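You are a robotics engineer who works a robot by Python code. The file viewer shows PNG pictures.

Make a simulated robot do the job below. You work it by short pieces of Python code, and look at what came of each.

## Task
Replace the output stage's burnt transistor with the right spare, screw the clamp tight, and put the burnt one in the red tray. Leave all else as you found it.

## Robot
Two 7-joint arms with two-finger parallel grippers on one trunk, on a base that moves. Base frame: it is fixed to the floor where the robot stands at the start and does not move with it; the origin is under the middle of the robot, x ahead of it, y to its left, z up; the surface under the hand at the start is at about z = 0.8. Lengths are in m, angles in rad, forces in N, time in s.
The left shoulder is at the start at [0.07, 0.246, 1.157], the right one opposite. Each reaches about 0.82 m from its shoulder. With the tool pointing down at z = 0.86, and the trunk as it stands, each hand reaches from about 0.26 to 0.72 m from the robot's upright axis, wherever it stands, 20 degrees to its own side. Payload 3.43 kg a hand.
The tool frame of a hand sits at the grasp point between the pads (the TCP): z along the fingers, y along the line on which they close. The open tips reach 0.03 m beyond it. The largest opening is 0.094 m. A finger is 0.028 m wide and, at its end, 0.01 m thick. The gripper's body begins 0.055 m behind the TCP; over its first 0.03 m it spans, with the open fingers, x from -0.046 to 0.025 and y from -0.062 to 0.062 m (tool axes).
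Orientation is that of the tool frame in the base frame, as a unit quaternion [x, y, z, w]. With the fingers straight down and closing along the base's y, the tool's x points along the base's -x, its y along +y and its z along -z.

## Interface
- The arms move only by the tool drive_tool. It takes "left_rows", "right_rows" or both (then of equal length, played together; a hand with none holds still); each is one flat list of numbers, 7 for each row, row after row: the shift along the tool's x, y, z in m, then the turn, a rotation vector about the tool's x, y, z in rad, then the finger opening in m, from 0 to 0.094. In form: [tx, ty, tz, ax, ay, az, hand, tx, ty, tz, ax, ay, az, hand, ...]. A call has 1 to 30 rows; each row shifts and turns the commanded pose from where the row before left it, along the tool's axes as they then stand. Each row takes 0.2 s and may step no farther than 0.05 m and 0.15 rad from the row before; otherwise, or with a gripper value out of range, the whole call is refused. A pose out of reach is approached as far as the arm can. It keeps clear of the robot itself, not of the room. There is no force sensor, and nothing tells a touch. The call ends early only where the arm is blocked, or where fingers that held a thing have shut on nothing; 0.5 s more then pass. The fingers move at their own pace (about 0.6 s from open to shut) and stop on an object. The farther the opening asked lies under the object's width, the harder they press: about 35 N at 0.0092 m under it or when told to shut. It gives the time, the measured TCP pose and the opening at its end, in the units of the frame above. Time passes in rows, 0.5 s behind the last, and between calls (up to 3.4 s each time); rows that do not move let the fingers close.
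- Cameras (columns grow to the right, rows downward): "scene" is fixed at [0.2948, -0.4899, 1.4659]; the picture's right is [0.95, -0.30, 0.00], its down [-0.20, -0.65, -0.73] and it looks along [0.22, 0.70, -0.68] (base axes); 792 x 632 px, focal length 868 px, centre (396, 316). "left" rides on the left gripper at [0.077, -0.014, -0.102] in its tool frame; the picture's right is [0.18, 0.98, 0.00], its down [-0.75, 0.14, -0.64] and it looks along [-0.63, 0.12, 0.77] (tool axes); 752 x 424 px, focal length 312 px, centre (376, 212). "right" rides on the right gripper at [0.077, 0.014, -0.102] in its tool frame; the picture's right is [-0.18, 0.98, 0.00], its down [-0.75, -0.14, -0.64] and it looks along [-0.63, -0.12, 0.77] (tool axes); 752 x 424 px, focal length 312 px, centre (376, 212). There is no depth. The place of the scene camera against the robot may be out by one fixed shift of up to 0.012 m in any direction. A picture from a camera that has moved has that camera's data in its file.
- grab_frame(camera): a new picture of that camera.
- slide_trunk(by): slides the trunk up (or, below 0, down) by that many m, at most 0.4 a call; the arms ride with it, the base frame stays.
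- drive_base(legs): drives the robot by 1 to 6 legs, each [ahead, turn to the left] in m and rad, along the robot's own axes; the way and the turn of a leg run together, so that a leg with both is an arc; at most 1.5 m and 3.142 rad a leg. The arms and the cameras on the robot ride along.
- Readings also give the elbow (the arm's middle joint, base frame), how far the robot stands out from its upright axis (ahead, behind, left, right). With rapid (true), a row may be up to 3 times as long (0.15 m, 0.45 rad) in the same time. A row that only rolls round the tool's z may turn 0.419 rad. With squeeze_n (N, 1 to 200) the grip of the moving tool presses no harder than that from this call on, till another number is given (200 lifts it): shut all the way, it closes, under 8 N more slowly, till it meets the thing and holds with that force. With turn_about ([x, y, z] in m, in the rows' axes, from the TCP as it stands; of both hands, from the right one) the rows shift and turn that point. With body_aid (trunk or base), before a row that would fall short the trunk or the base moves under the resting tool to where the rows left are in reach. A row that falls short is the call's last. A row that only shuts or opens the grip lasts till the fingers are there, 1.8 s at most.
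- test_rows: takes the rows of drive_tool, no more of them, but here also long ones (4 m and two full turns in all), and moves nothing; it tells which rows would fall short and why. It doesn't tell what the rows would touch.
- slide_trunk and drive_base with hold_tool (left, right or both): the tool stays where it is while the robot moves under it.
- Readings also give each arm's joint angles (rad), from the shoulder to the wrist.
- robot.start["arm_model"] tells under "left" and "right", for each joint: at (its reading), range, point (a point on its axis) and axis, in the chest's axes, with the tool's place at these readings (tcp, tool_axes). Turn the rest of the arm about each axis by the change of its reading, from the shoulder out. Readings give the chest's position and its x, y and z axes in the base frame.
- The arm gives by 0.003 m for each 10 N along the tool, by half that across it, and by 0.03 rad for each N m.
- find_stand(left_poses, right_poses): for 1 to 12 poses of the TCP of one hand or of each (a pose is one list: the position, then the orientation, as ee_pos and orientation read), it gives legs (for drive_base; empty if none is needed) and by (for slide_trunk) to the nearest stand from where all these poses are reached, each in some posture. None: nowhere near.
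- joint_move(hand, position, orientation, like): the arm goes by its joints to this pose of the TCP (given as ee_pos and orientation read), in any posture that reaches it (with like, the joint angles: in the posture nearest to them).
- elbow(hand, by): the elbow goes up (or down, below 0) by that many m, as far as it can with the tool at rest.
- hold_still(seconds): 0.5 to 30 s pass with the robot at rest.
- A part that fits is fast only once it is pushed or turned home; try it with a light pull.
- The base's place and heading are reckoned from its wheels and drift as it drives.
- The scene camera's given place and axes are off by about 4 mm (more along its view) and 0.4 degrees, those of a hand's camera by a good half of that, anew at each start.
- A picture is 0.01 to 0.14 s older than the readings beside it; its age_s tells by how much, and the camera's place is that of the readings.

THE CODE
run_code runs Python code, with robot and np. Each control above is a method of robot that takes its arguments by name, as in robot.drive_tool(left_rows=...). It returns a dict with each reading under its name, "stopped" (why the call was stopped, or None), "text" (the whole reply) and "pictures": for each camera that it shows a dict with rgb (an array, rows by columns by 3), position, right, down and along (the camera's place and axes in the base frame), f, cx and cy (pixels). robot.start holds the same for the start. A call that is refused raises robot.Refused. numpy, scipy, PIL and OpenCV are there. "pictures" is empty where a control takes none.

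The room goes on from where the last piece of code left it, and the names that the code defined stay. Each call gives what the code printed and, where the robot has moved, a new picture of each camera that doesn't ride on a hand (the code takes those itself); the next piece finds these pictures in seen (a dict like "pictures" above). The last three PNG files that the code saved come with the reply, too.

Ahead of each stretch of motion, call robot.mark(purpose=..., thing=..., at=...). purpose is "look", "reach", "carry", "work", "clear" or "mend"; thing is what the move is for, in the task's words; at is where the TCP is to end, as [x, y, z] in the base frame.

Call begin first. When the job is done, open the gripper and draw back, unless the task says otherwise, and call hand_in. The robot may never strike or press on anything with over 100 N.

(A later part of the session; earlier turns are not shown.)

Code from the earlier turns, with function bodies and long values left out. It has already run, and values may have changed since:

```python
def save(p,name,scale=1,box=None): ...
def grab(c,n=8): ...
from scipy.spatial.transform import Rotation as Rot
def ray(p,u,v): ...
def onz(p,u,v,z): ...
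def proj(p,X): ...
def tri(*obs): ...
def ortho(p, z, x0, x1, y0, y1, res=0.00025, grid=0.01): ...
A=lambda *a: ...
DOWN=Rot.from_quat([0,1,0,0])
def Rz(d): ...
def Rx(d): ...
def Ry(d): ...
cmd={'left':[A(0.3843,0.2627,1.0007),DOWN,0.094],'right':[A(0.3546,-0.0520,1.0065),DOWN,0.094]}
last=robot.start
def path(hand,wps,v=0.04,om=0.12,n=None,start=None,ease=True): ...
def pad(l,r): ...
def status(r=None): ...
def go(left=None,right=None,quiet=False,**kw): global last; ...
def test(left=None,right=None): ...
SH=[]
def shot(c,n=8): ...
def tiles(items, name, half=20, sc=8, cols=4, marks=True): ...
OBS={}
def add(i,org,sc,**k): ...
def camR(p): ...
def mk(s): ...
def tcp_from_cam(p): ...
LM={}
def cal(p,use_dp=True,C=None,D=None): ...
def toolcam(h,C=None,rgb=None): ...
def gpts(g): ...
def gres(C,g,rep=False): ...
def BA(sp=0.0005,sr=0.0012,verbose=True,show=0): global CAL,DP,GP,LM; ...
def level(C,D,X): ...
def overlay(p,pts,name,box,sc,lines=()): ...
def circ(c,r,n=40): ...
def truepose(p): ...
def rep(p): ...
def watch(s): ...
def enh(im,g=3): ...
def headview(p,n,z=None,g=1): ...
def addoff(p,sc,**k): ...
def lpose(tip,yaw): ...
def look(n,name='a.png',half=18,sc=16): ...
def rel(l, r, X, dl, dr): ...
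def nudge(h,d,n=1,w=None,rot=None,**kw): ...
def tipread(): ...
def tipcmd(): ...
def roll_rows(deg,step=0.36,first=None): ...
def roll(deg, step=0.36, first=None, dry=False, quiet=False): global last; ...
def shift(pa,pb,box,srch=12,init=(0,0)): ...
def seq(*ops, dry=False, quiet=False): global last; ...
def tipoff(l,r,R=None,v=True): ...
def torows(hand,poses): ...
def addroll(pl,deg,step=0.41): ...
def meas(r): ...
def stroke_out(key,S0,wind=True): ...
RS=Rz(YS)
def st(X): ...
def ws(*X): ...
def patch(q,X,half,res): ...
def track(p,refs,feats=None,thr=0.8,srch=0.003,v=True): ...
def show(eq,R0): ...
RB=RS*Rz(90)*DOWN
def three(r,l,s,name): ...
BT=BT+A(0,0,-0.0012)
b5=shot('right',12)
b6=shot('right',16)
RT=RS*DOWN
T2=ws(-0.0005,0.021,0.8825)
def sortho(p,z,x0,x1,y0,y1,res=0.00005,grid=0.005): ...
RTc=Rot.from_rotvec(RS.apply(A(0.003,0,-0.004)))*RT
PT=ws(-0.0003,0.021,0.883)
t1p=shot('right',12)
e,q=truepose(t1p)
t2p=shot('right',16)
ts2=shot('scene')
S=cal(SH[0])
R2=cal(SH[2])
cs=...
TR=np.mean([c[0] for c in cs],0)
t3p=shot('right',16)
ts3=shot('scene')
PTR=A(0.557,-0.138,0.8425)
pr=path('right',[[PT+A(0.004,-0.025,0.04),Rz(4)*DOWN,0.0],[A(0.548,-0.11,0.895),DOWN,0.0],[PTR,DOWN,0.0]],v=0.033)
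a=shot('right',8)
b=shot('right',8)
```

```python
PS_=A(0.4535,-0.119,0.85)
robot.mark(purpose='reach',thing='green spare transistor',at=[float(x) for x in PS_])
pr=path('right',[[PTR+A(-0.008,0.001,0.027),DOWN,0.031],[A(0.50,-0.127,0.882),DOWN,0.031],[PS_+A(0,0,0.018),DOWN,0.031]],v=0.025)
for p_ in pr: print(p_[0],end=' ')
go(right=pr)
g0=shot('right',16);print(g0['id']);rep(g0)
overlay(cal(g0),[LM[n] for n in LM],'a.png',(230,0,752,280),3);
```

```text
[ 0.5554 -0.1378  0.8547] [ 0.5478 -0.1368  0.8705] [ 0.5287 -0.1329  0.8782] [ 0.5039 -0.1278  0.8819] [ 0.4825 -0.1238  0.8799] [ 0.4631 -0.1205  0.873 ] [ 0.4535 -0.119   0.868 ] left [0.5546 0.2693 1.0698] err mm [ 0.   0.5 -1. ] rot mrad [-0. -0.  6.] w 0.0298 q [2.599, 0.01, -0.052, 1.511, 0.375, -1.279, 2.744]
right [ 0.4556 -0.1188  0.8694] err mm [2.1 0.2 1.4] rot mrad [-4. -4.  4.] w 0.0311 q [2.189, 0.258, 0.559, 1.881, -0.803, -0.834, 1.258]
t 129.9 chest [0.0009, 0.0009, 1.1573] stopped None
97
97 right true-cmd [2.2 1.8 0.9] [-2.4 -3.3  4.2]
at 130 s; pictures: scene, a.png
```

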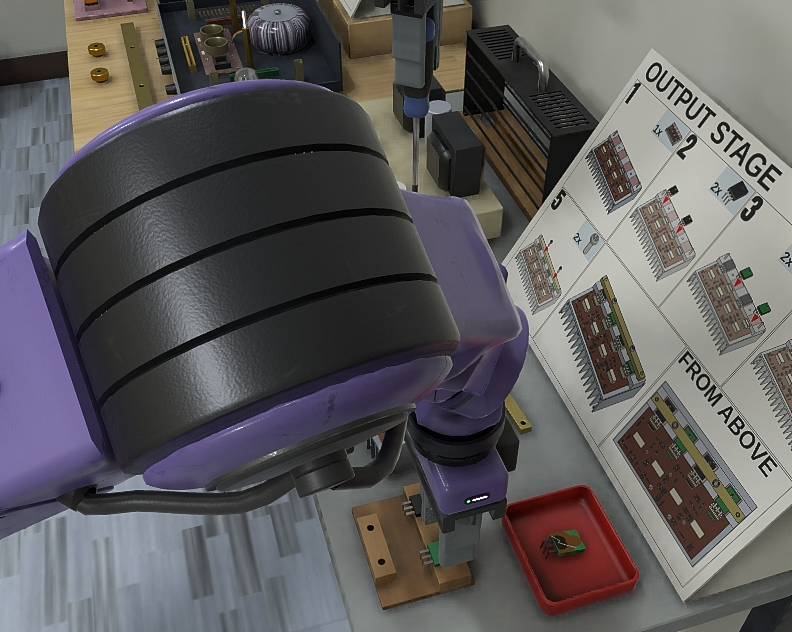

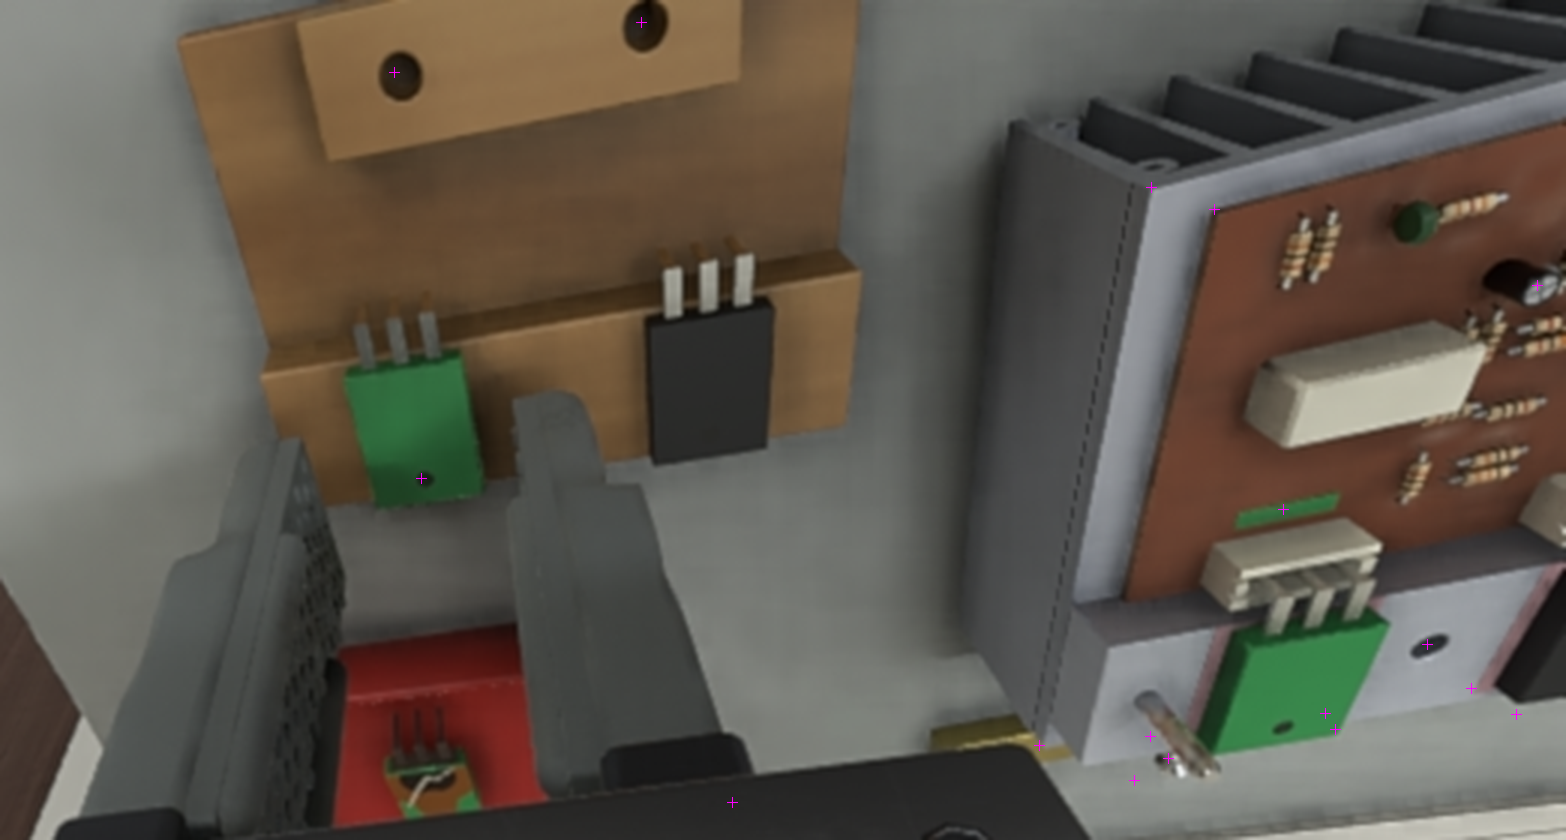

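```python
add(97,(230,0),3,hole2=(401,76),hole1=(645,26),gh=(424,479),pcbNR=(1215,210),hsNR=(1151,188),gm4=(1287,510),thR=(1429,646),capC=(1540,288))
SD=BA(0.0007,0.0015,show=88)
print(LM['gh'],SD['gh'],LM['hole1'],LM['hole2']);rep(g0)
e,q=truepose(g0);print('tips',e+q.apply(A(0,0,.03)))
save(ortho(cal(g0),LM['gh'][2],0.425,0.475,-0.144,-0.094,0.00007,0.005),'a.png')
```

```text
88 right rms 0.32 [('p4FL', array([1.3, 0.6]))] [-0.1  0.3  0.   0.  -0.2  1.5]
97 right rms 0.11 [] [-0.2 -0.3  0.2 -0.5  0.5 -0.3]
scene [ 2.  -2.2 13.5 -7.1 -2.8 -0.3] +- [1.9 2.2 1.8 2.5 2.2 1.8]
left [ 0.   0.6  0.6  0.2  0.9 -0.1] +- [0.2 0.5 0.6 1.6 1.3 1. ]
right [ 2.3 -1.4  0.8  4.3  0.6  5.3] +- [0.2 0.5 0.6 1.4 1.3 1. ]
[ 0.4616 -0.119   0.8237] [0.0005 0.0005 0.0009] [ 0.4011 -0.0766  0.8184] [ 0.4008 -0.1105  0.8183]
97 right true-cmd [1.9 1.4 1.1] [-2.9 -2.8  3.9]
tips [ 0.4555 -0.1177  0.8391]
at 130 s; pictures: a.png
```

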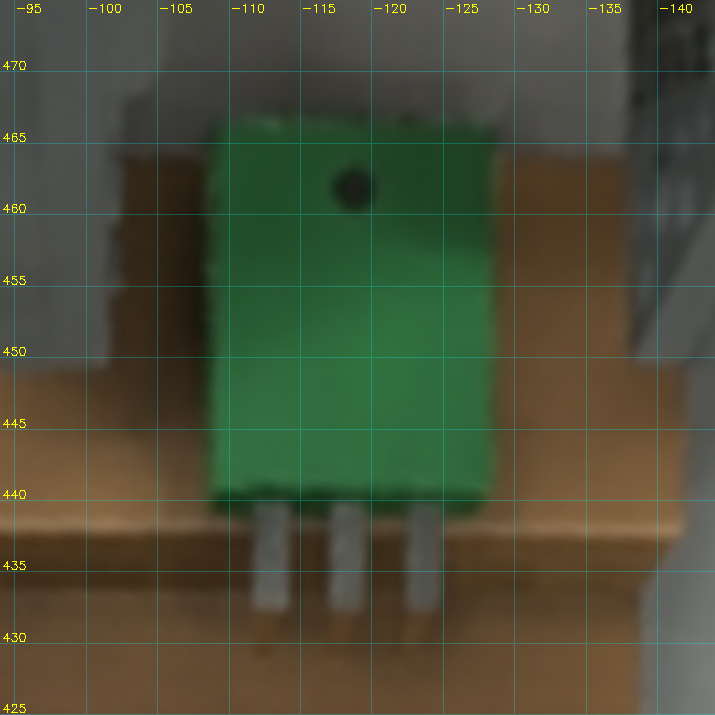

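```python
FS=[(LM['hole1'],0.004),(LM['hole2'],0.004),(LM['pcbNR'],0.004),(LM['hsNR'],0.004),(LM['gm4'],0.008),(LM['thR'],0.004)]+[(onz(cal(g0),230+u/3,v/3,z),0.004) for u,v,z in ((331,160,0.8184),(740,79,0.8184),(860,271,0.8186),(768,447,0.8237),(708,287,0.8217),(181,42,0.804))]
PSG=cmd['right'][0]+A(-0.0018,-0.0008,-0.0182);RSG=Rz(-0.3)*DOWN
go(right=path('right',[[PSG,RSG,0.028]],n=3),quiet=True)
g1=shot('right',12);e,q=track(g1,[97],FS);print(e+q.apply(A(0,0,.03)),(q*DOWN.inv()).as_rotvec())
assert 0.8188<e[2]-0.03<0.8213
go(right=[[PSG,RSG,0.0]],squeeze_n=30)
g2=shot('right',12);e,q=track(g2,[97],FS);print(e+q.apply(A(0,0,.03)),(q*DOWN.inv()).as_rotvec())
tiles([(p,365,130,p['id']) for p in (t3p,g2)],'a.png',half=50,sc=7,cols=2,marks=False)
```

```text
track 98 10 pts, median 0.10 outl 1 [ 1.  -1.6 -0.1 -0.2 -0.2 -0.3]
[ 0.4536 -0.1191  0.8204] [-0.0042  0.0007 -0.0043]
left [0.5548 0.2692 1.0697] err mm [ 0.2  0.4 -1.1] rot mrad [1. 2. 6.] w 0.0298 q [2.599, 0.01, -0.052, 1.511, 0.375, -1.281, 2.744]
right [ 0.4537 -0.1203  0.8517] err mm [ 2.  -0.5  1.9] rot mrad [-6.  0.  3.] w 0.0187 q [2.154, 0.234, 0.536, 1.869, -0.831, -0.787, 1.265]
t 131.7 chest [0.0011, 0.0008, 1.1573] stopped None
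track 99 10 pts, median 0.08 outl 1 [-0.  -0.1 -1.1 -0.8  1.1  1.5]
[ 0.4535 -0.1196  0.8208] [-0.0052  0.0006 -0.0044]
at 132 s; pictures: scene, a.png
```

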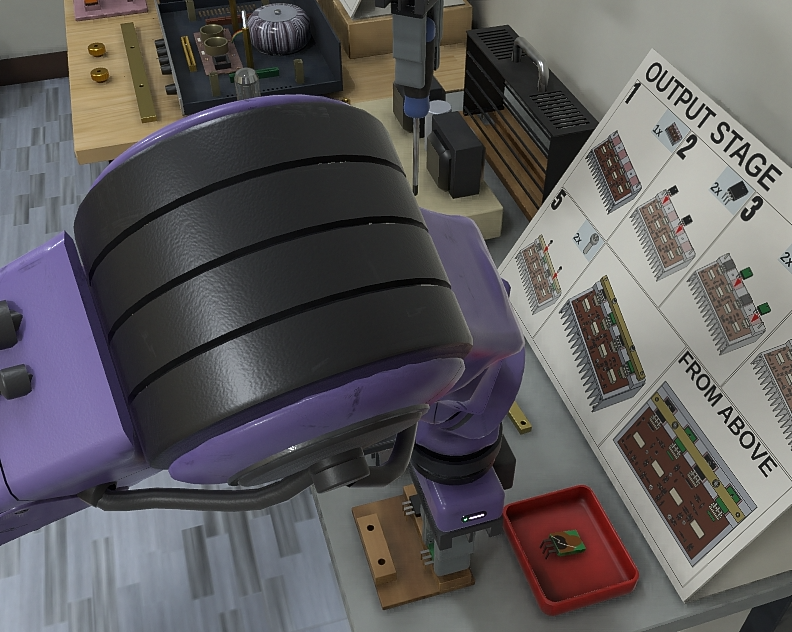

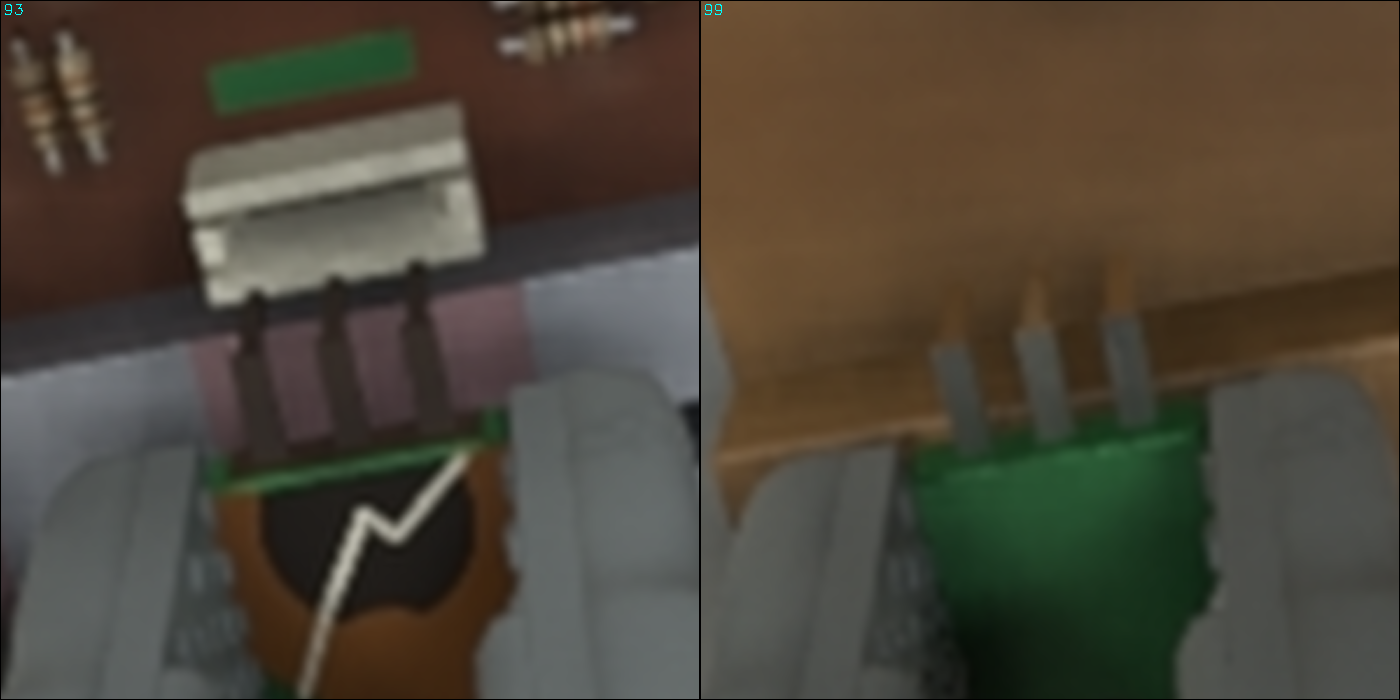

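```python
robot.mark(purpose='carry',thing='green spare transistor',at=[float(x) for x in PT+A(0,0,0.001)])
pr=path('right',[[PSG+A(0,0,0.025),RSG,0.0],[A(0.465,-0.06,0.919),Rz(1)*DOWN,0.0],[PT+A(-0.004,-0.022,0.036),RTc,0.0],[PT+A(0,0,0.0145),RTc,0.0]],v=0.03)
for p_ in pr: print(p_[0],end=' ')
go(right=pr)
n0=shot('right',16);show(track(n0,[88,91,93]),RT);s=shot('scene')
tiles([(p,365,130,p['id']) for p in (t3p,n0)],'a.png',half=50,sc=7,cols=2,marks=False)
tiles([(p,412,335,p['id']) for p in (ts3,s)],'b.png',half=30,sc=9,cols=2,marks=False)
```

```text
[ 0.4517 -0.1198  0.8626] [ 0.4522 -0.1178  0.8831] [ 0.4563 -0.0993  0.9033] [ 0.4622 -0.0724  0.9169] [ 0.4676 -0.0483  0.919 ] [ 0.4733 -0.0229  0.919 ] [0.4794 0.0042 0.919 ] [0.4855 0.0313 0.919 ] [0.4911 0.0573 0.919 ] [0.4959 0.0805 0.919 ] [0.4992 0.0982 0.9082] [0.5006 0.1061 0.8975] left [0.5547 0.2692 1.0698] err mm [ 0.1  0.4 -1. ] rot mrad [1. 2. 6.] w 0.0298 q [2.599, 0.01, -0.052, 1.511, 0.375, -1.281, 2.744]
right [0.5017 0.1079 0.8963] err mm [ 1.1  1.8 -1.2] rot mrad [-1. -0.  4.] w 0.0187 q [1.929, -0.288, 0.819, 1.114, -0.44, -1.244, 1.3]
t 134.7 chest [0.001, 0.0008, 1.1568] stopped None
track 100 20 pts, median 0.18 outl 5 [ 0.3 -0.3  1.1  0.7 -0.9 -0.8]
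  stage: tips [ -0.2  23.1 868. ] rot [ 0.9 -0.5 -0.9]
at 135 s; pictures: scene, a.png, b.png
```

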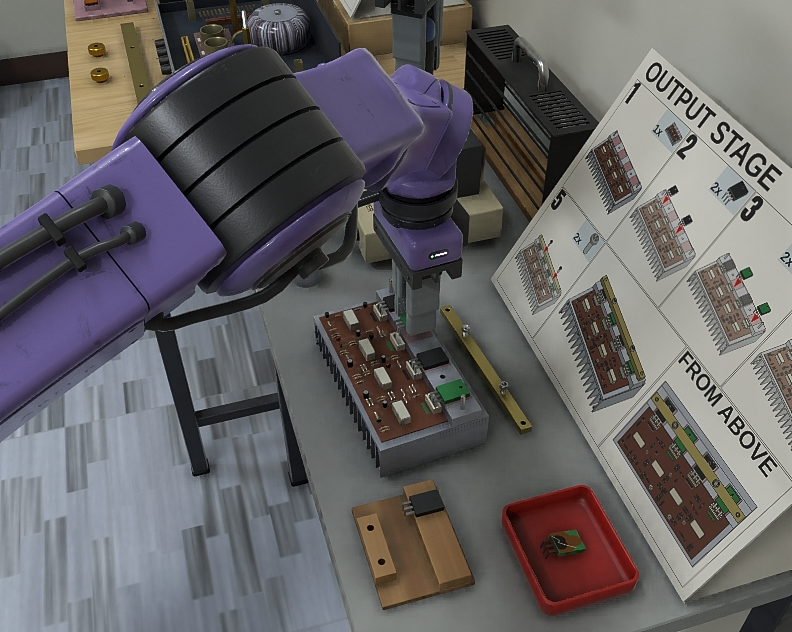

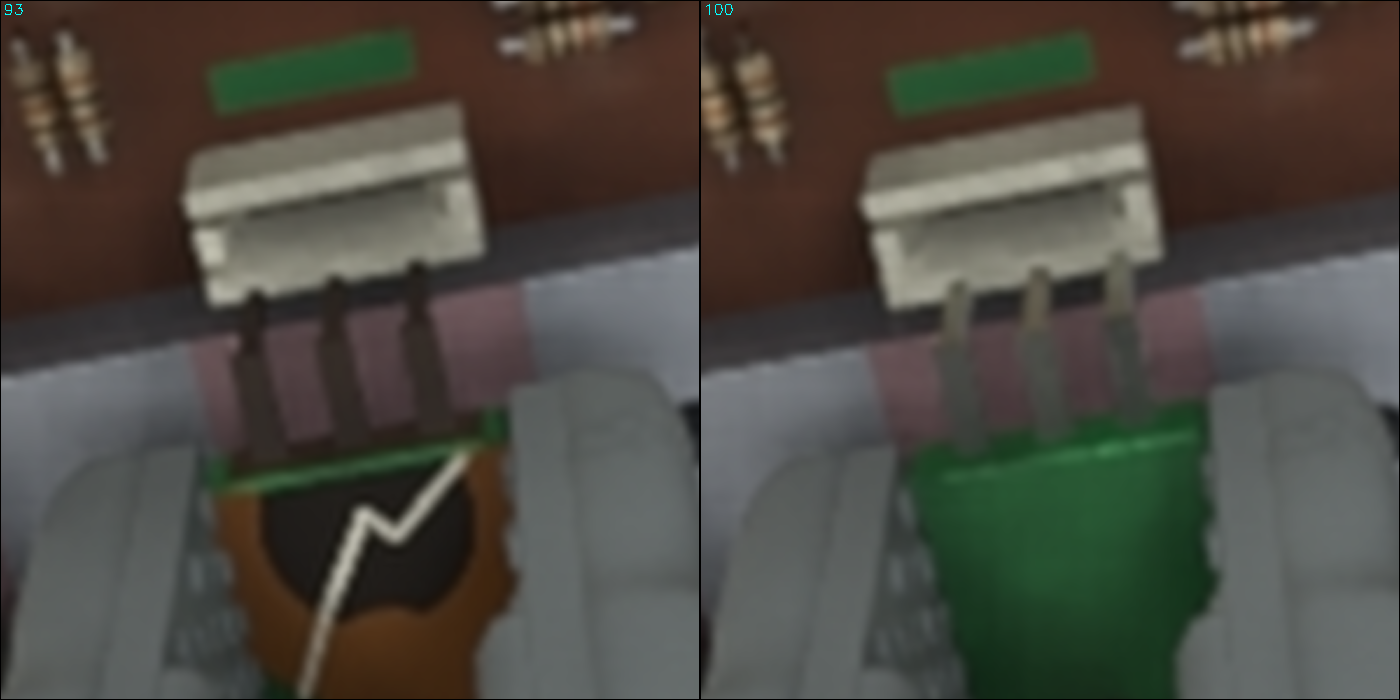

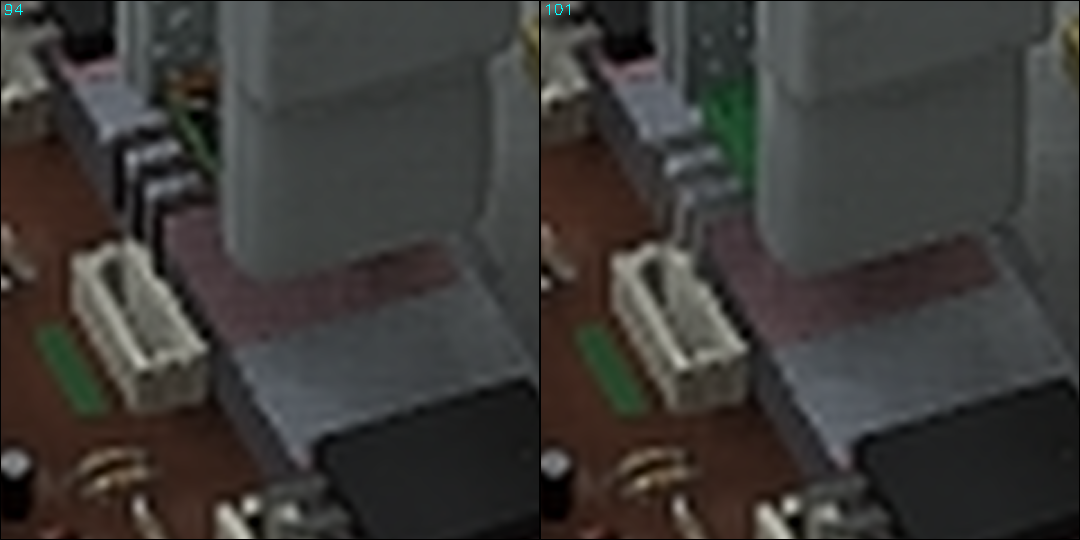

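```python
nudge('right',RS.apply(A(0.0001,-0.0018,-0.005)),n=2,quiet=True)
n1=shot('right',16);show(track(n1,[91,93]),RT);s=shot('scene')
tiles([(p,365,130,p['id']) for p in (t2p,n1)],'a.png',half=50,sc=7,cols=2,marks=False)
tiles([(p,412,335,p['id']) for p in (ts2,s)],'b.png',half=30,sc=9,cols=2,marks=False)
```

```text
track 102 20 pts, median 0.38 outl 8 [ 0.  -0.4  0.4  0.6 -0.3 -0.3]
  stage: tips [  0.3  20.3 863.1] rot [ 0.3  0.1 -0.7]
at 136 s; pictures: scene, a.png, b.png
```

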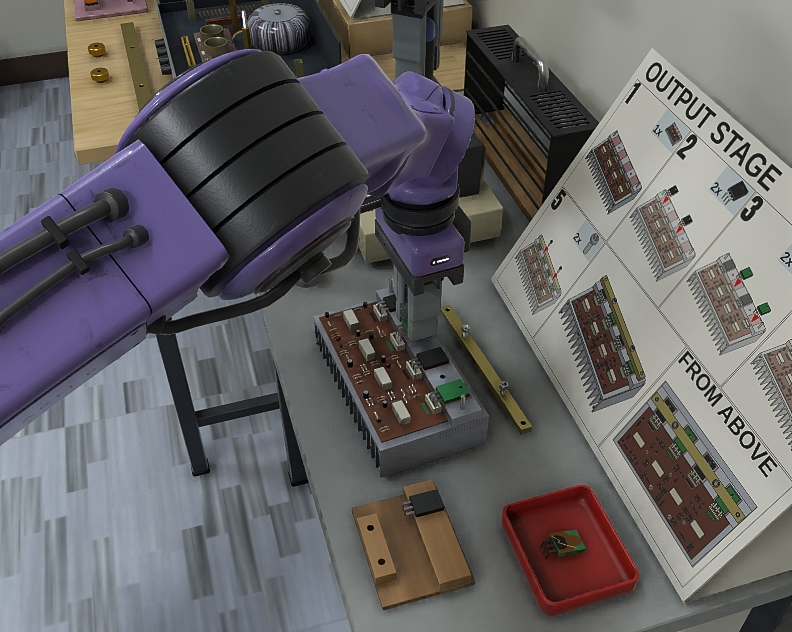

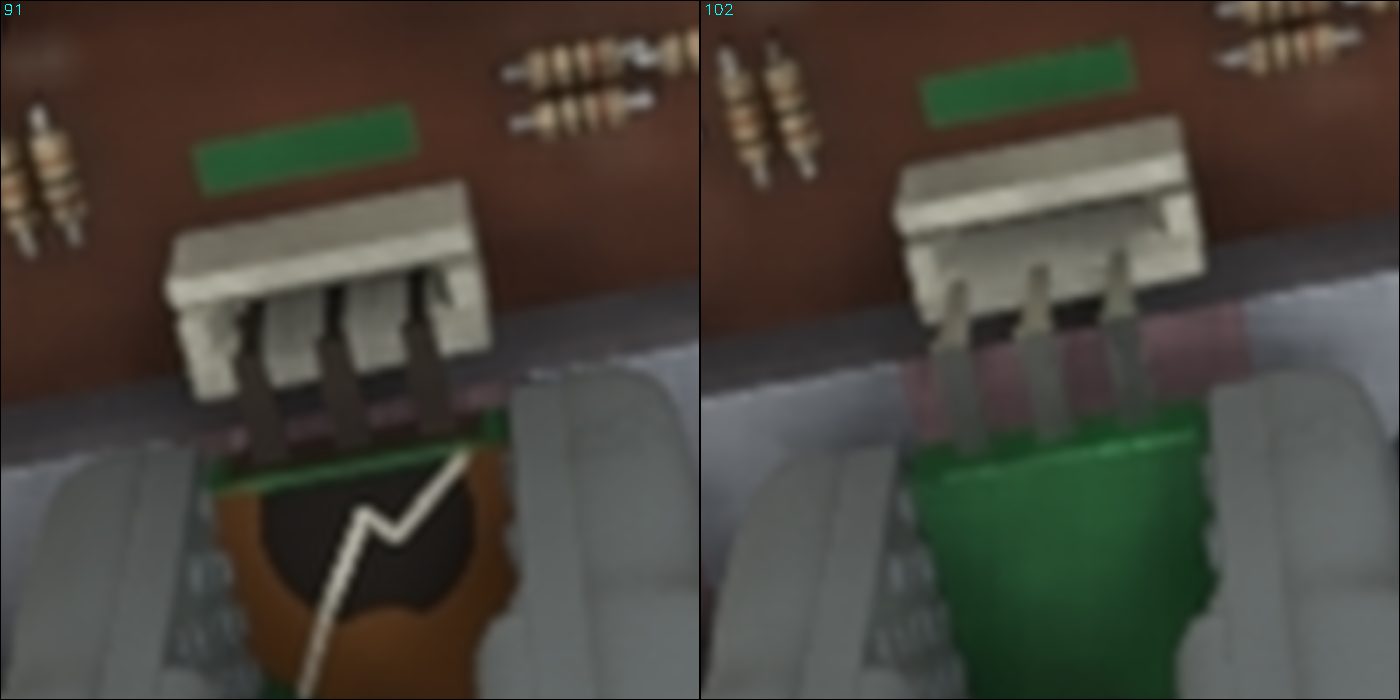

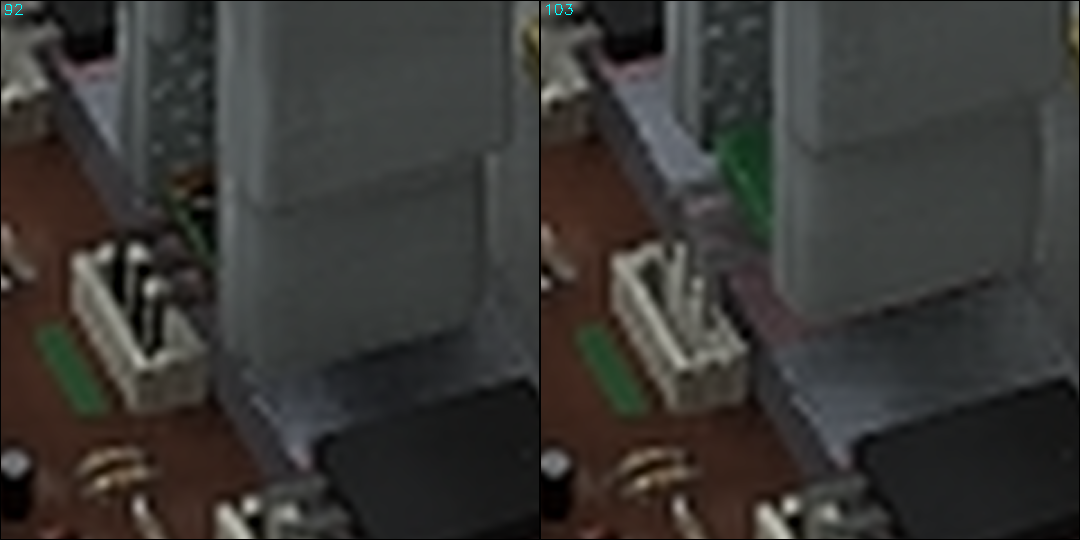

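```python
nudge('right',RS.apply(A(-0.0008,0.0006,-0.0045)),n=2,quiet=True)
n2=shot('right',16);show(track(n2,[91,93]),RT);s=shot('scene');status()
tiles([(p,365,130,p['id']) for p in (t2p,n2)],'a.png',half=40,sc=6,cols=2,marks=False)
tiles([(p,412,335,p['id']) for p in (ts2,s)],'b.png',half=30,sc=8,cols=2,marks=False)
```

```text
track 104 21 pts, median 0.34 outl 9 [ 0.6  0.4  0.4  3.5 -1.2  1.5]
  stage: tips [  0.2  20.9 858.1] rot [ 1.8 -0.6 -0.2]
left [0.5547 0.2693 1.0697] err mm [ 0.1  0.5 -1.1] rot mrad [1. 2. 6.] w 0.0298 q [2.599, 0.01, -0.052, 1.511, 0.375, -1.281, 2.744]
right [0.501  0.1058 0.8883] err mm [1.  1.  0.3] rot mrad [-1. -0.  4.] w 0.0187 q [1.915, -0.29, 0.806, 1.114, -0.45, -1.225, 1.293]
t 136.4 chest [0.0011, 0.0009, 1.1568] stopped None
at 136 s; pictures: scene, a.png, b.png
```

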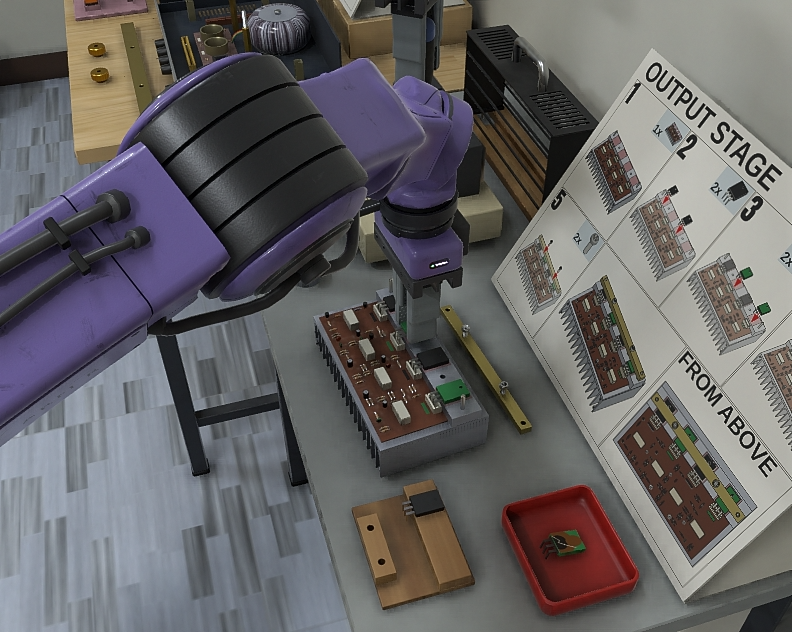

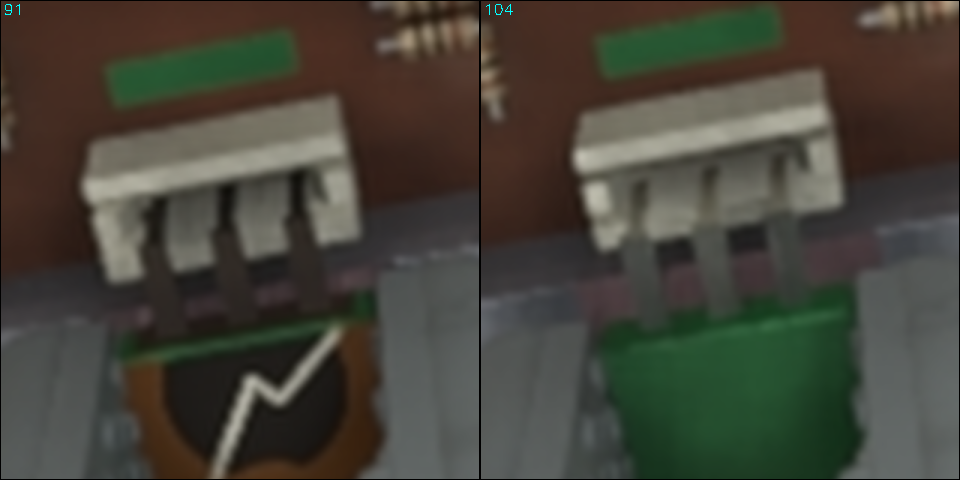

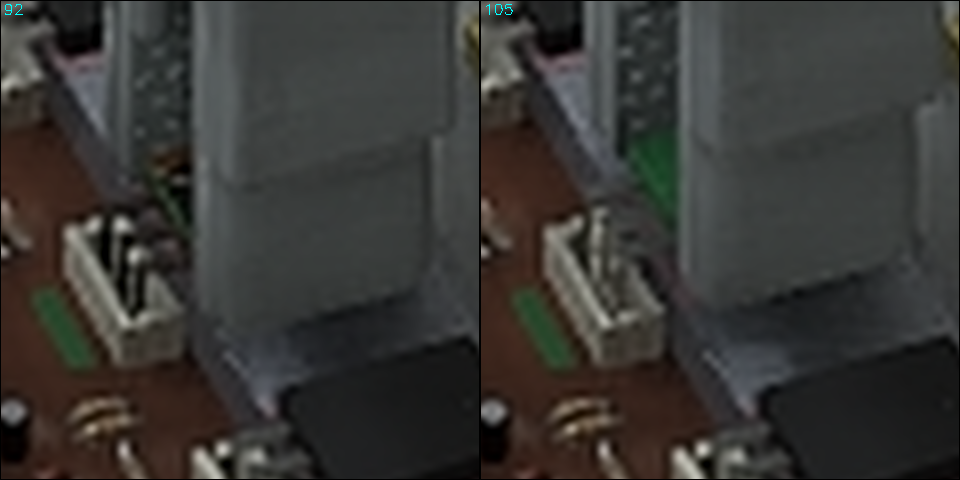

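```python
robot.mark(purpose='work',thing='green spare transistor',at=[float(x) for x in PT+A(0,0,0.001)])
c=cmd['right'][0]
go(right=[[c+RS.apply(A(*d)),RTc,0.0] for d in ((-0.0005,0.0003,-0.002),(-0.0005,0.0003,-0.0045),(-0.0005,0.0003,-0.0065),(-0.0005,0.0003,-0.0078))])
n3=shot('right',16);show(track(n3,[91,93]),RT);s=shot('scene')
tiles([(p,365,130,p['id']) for p in (t2p,n3)],'a.png',half=50,sc=7,cols=2,marks=False)
tiles([(p,412,335,p['id']) for p in (ts2,s)],'b.png',half=30,sc=8,cols=2,marks=False)
```

```text
left [0.5548 0.2696 1.071 ] err mm [0.2 0.8 0.2] rot mrad [-1. -2.  7.] w 0.0298 q [2.599, 0.01, -0.052, 1.511, 0.375, -1.281, 2.744]
right [0.5004 0.1061 0.8841] err mm [0.9 1.  3.9] rot mrad [ 1. -2.  2.] w 0.0187 q [1.908, -0.293, 0.799, 1.112, -0.456, -1.213, 1.292]
t 137.3 chest [-0.001, -0.0001, 1.1574] stopped None
track 106 21 pts, median 0.50 outl 5 [ 0.1 -0.9 -0.2  1.4 -1.1  3.6]
  stage: tips [ -0.9  21.6 854.5] rot [ 1.6 -1.8  2.2]
at 137 s; pictures: scene, a.png, b.png
```

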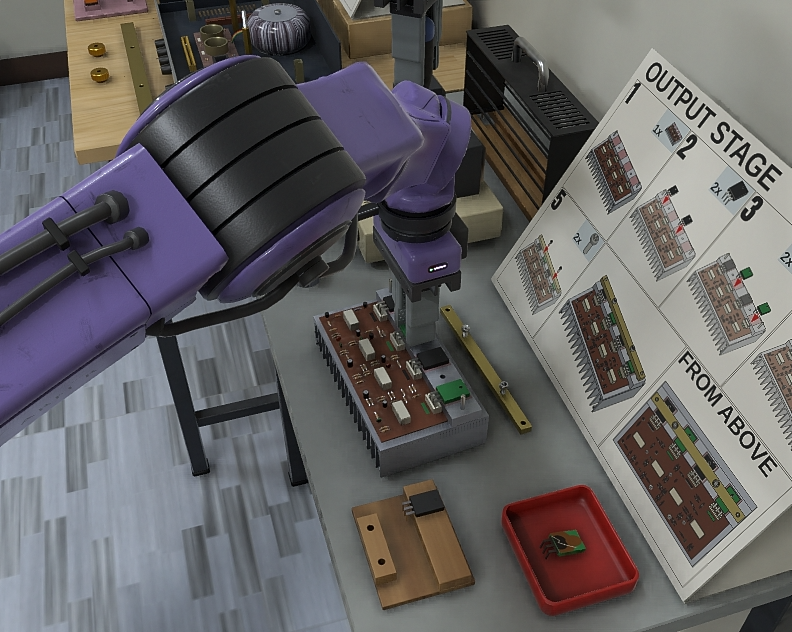

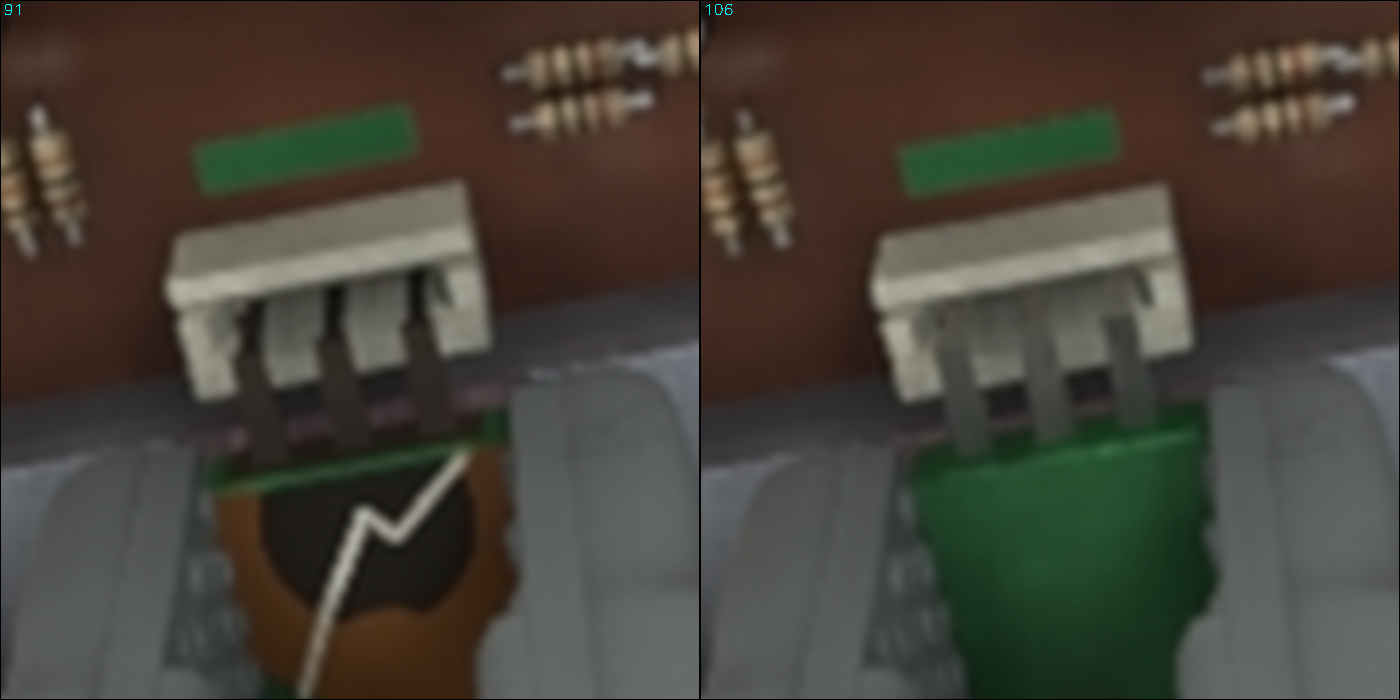

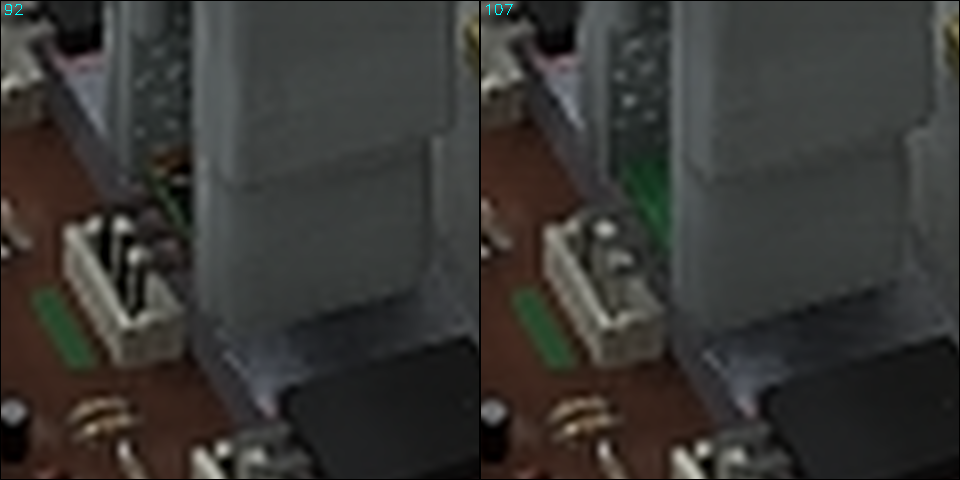

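```python
PRESS=cmd['right'][0].copy()
nudge('right',A(0,0,0.0047),n=2)
n4=shot('right',16);show(track(n4,[106]),RT);s2=shot('scene')
print('socket',shift(n3,n4,(338,92,388,118),4),'part',shift(n3,n4,(348,132,382,160),4),'finger in scene',shift(s,s2,(402,310,442,345),3))
tiles([(p,365,130,p['id']) for p in (n3,n4)],'a.png',half=40,sc=6,cols=2,marks=False)
```

```text
left [0.5543 0.2688 1.0702] err mm [-0.3 -0.  -0.6] rot mrad [1. 2. 6.] w 0.0298 q [2.599, 0.01, -0.052, 1.511, 0.375, -1.281, 2.744]
right [0.5002 0.1062 0.8841] err mm [ 0.7  1.1 -0.8] rot mrad [-3. -0.  4.] w 0.0187 q [1.911, -0.297, 0.798, 1.115, -0.452, -1.215, 1.293]
t 138.0 chest [0.0001, -0.0002, 1.1565] stopped None
track 108 22 pts, median 0.02 outl 1 [ 0.2 -0.8 -0.2  0.5 -1.   3.2]
  stage: tips [ -1.   21.6 854.4] rot [-1.6 -0.5  2.3]
socket (array([0.125, 0.25 ]), 1.0) part (array([0.   , 0.125]), 1.0) finger in scene (array([-0.125,  0.   ]), 0.98)
at 138 s; pictures: scene, a.png
```

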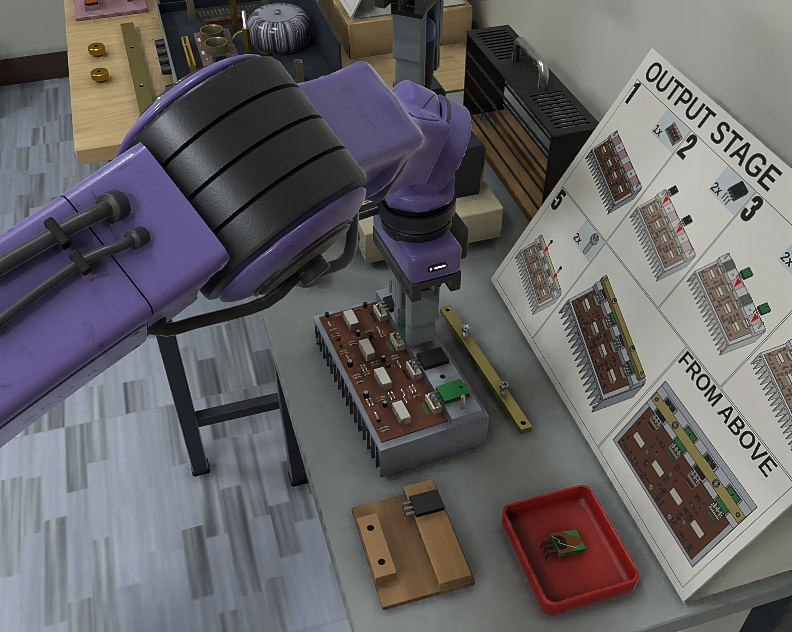

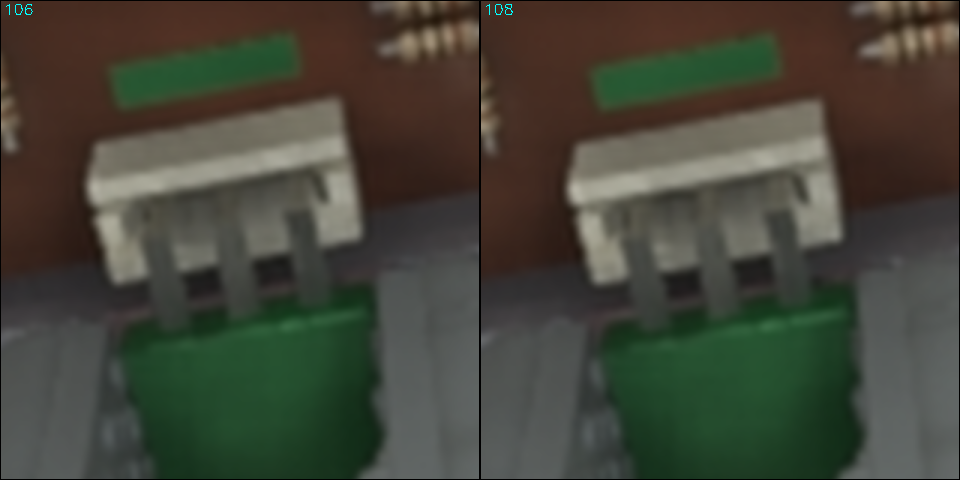

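```python
c=cmd['right'][0]
robot.mark(purpose='clear',thing='green spare transistor',at=[float(x) for x in T2+A(0,0,0.025)])
s0=[c,RTc,0.03]
go(right=[s0]+path('right',[[T2+A(0,0,0.025),RT,0.03]],n=3,start=s0))
n5=shot('right',16);show(track(n5,[88]),RT);s=shot('scene')
save(np.vstack([sortho(p,0.857,-0.034,0.018,-0.085,0.085,0.00012,0.01) for p in (SH[88],n5)]),'a.png')
save(s,'b.png',8,(375,295,485,425))
```

```text
left [0.5542 0.269  1.0703] err mm [-0.4  0.2 -0.5] rot mrad [1. 2. 6.] w 0.0298 q [2.601, 0.01, -0.052, 1.511, 0.375, -1.283, 2.744]
right [0.5003 0.1064 0.9075] err mm [-0.1  0.3  0. ] rot mrad [-4. -2.  2.] w 0.0297 q [1.953, -0.274, 0.834, 1.133, -0.436, -1.26, 1.309]
t 139.7 chest [-0.0, 0.0, 1.1565] stopped None
track 110 19 pts, median 0.11 outl 0 [-1.2 -0.9 -0.7 -0.6  0.1  1.8]
  stage: tips [ -0.3  21.  877.4] rot [-2.6 -1.7  2.2]
at 140 s; pictures: scene, a.png, b.png
```

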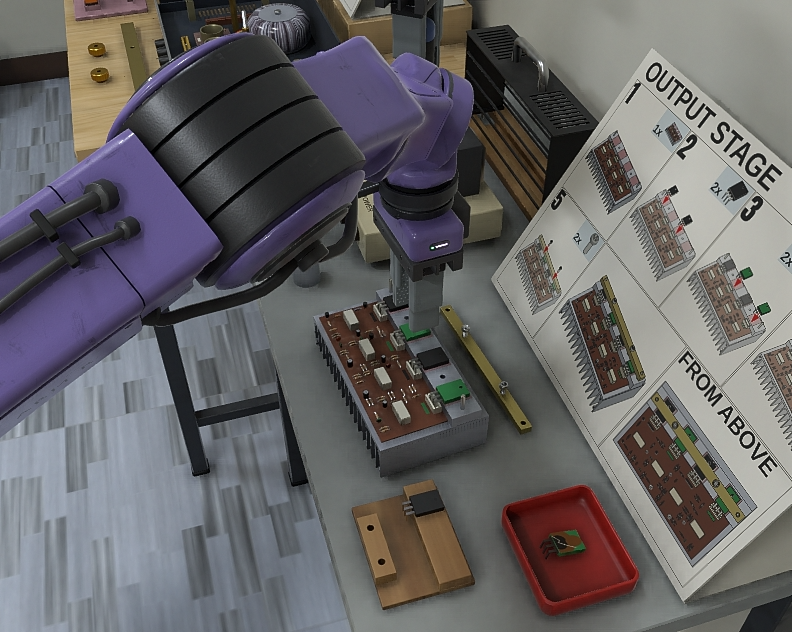

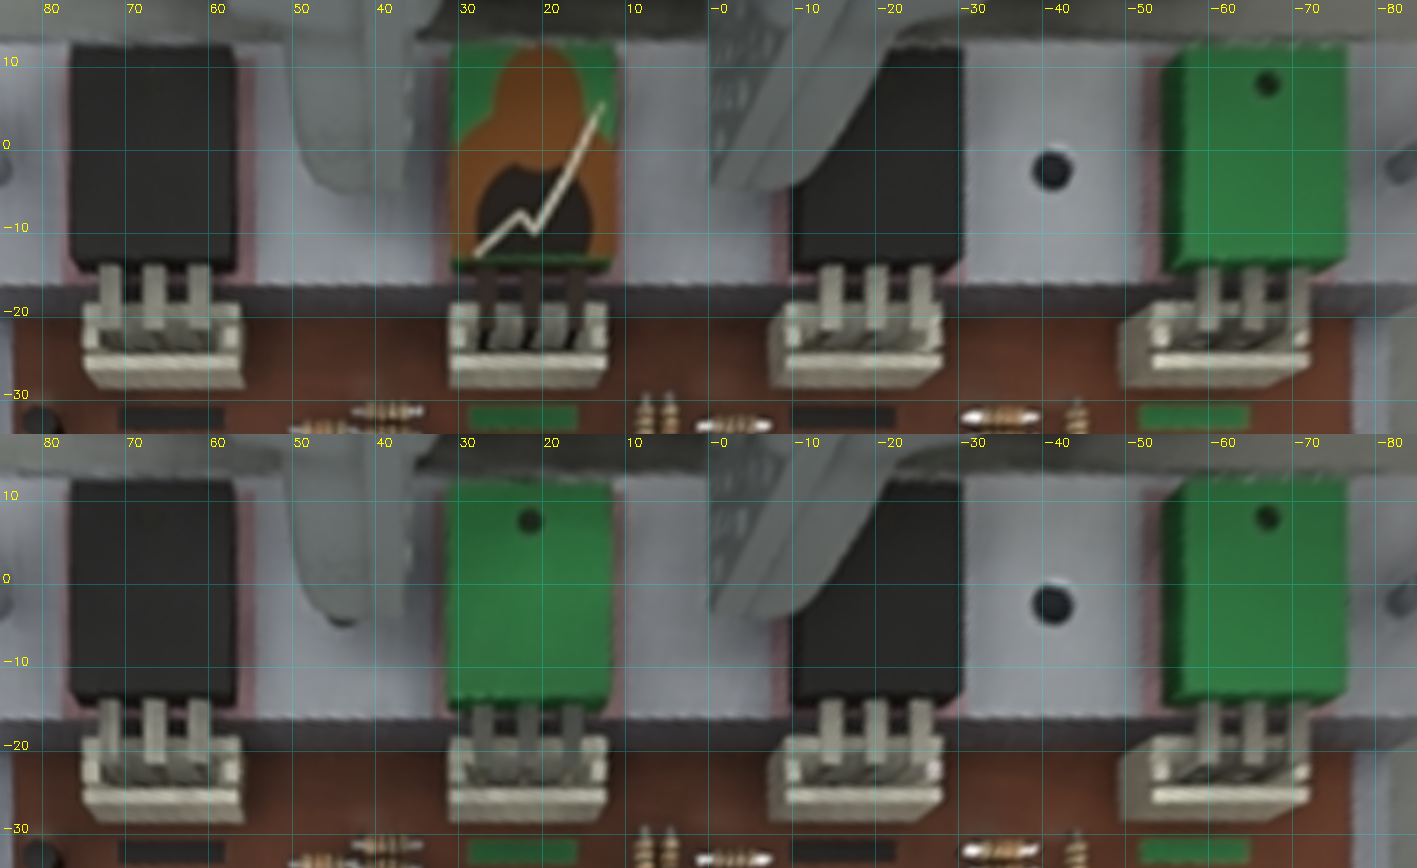

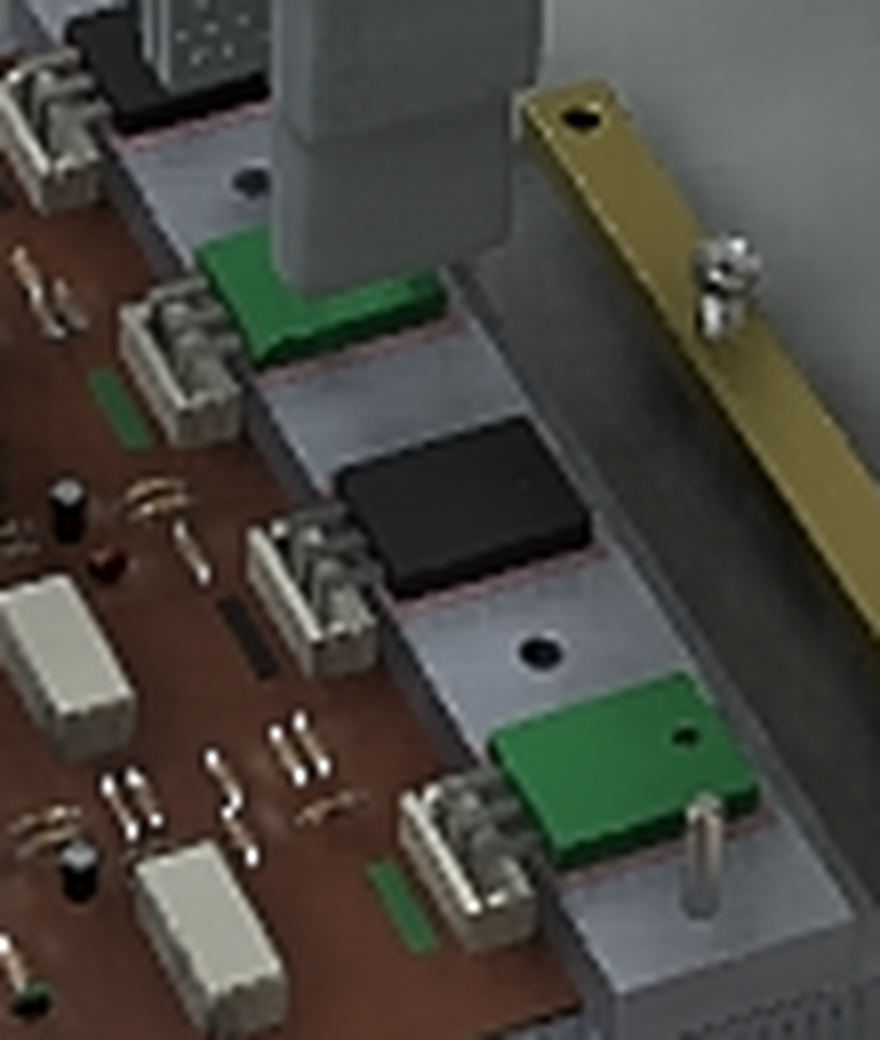

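```python
robot.mark(purpose='reach',thing='clamp',at=[float(x) for x in BT])
pr=path('right',[[BT+A(-0.012,0.004,0.074),Rz(-22)*RB,0.027],[BT+A(0,0,0.035),RB,0.024],[BT+A(0,0,0.0025),RB,0.024]],v=0.03)
go(right=pr)
b7=shot('right',16);show(track(b7,[86,82]),RB);show(truepose(b6),RB);s=shot('scene')
print('screw',shift(b6,b7,(332,66,360,94),8))
tiles([(p,352,90,p['id']) for p in (b5,b6,b7)],'a.png',half=60,sc=4,cols=3,marks=False)
```

```text
left [0.5542 0.2691 1.0704] err mm [-0.4  0.3 -0.4] rot mrad [1. 2. 6.] w 0.0298 q [2.601, 0.01, -0.052, 1.511, 0.375, -1.283, 2.744]
right [0.5684 0.0859 0.8347] err mm [ 0.4  0.9 -0.1] rot mrad [-3.  3.  1.] w 0.0241 q [1.508, -0.298, 1.033, 0.606, -0.738, -1.468, -0.387]
t 143.8 chest [-0.0, 0.0001, 1.1564] stopped None
track 112 20 pts, median 0.05 outl 1 [-0.3 -1.2  0.7  2.3 -1.  -3.1]
  stage: tips [ 65.1  -4.7 804.4] rot [-0.8  1.7 -1.7]
  stage: tips [ 63.8  -5.  803.3] rot [-1.9  3.6  2.5]
screw (array([ 2.375, -2.875]), 0.74)
at 144 s; pictures: scene, a.png
```

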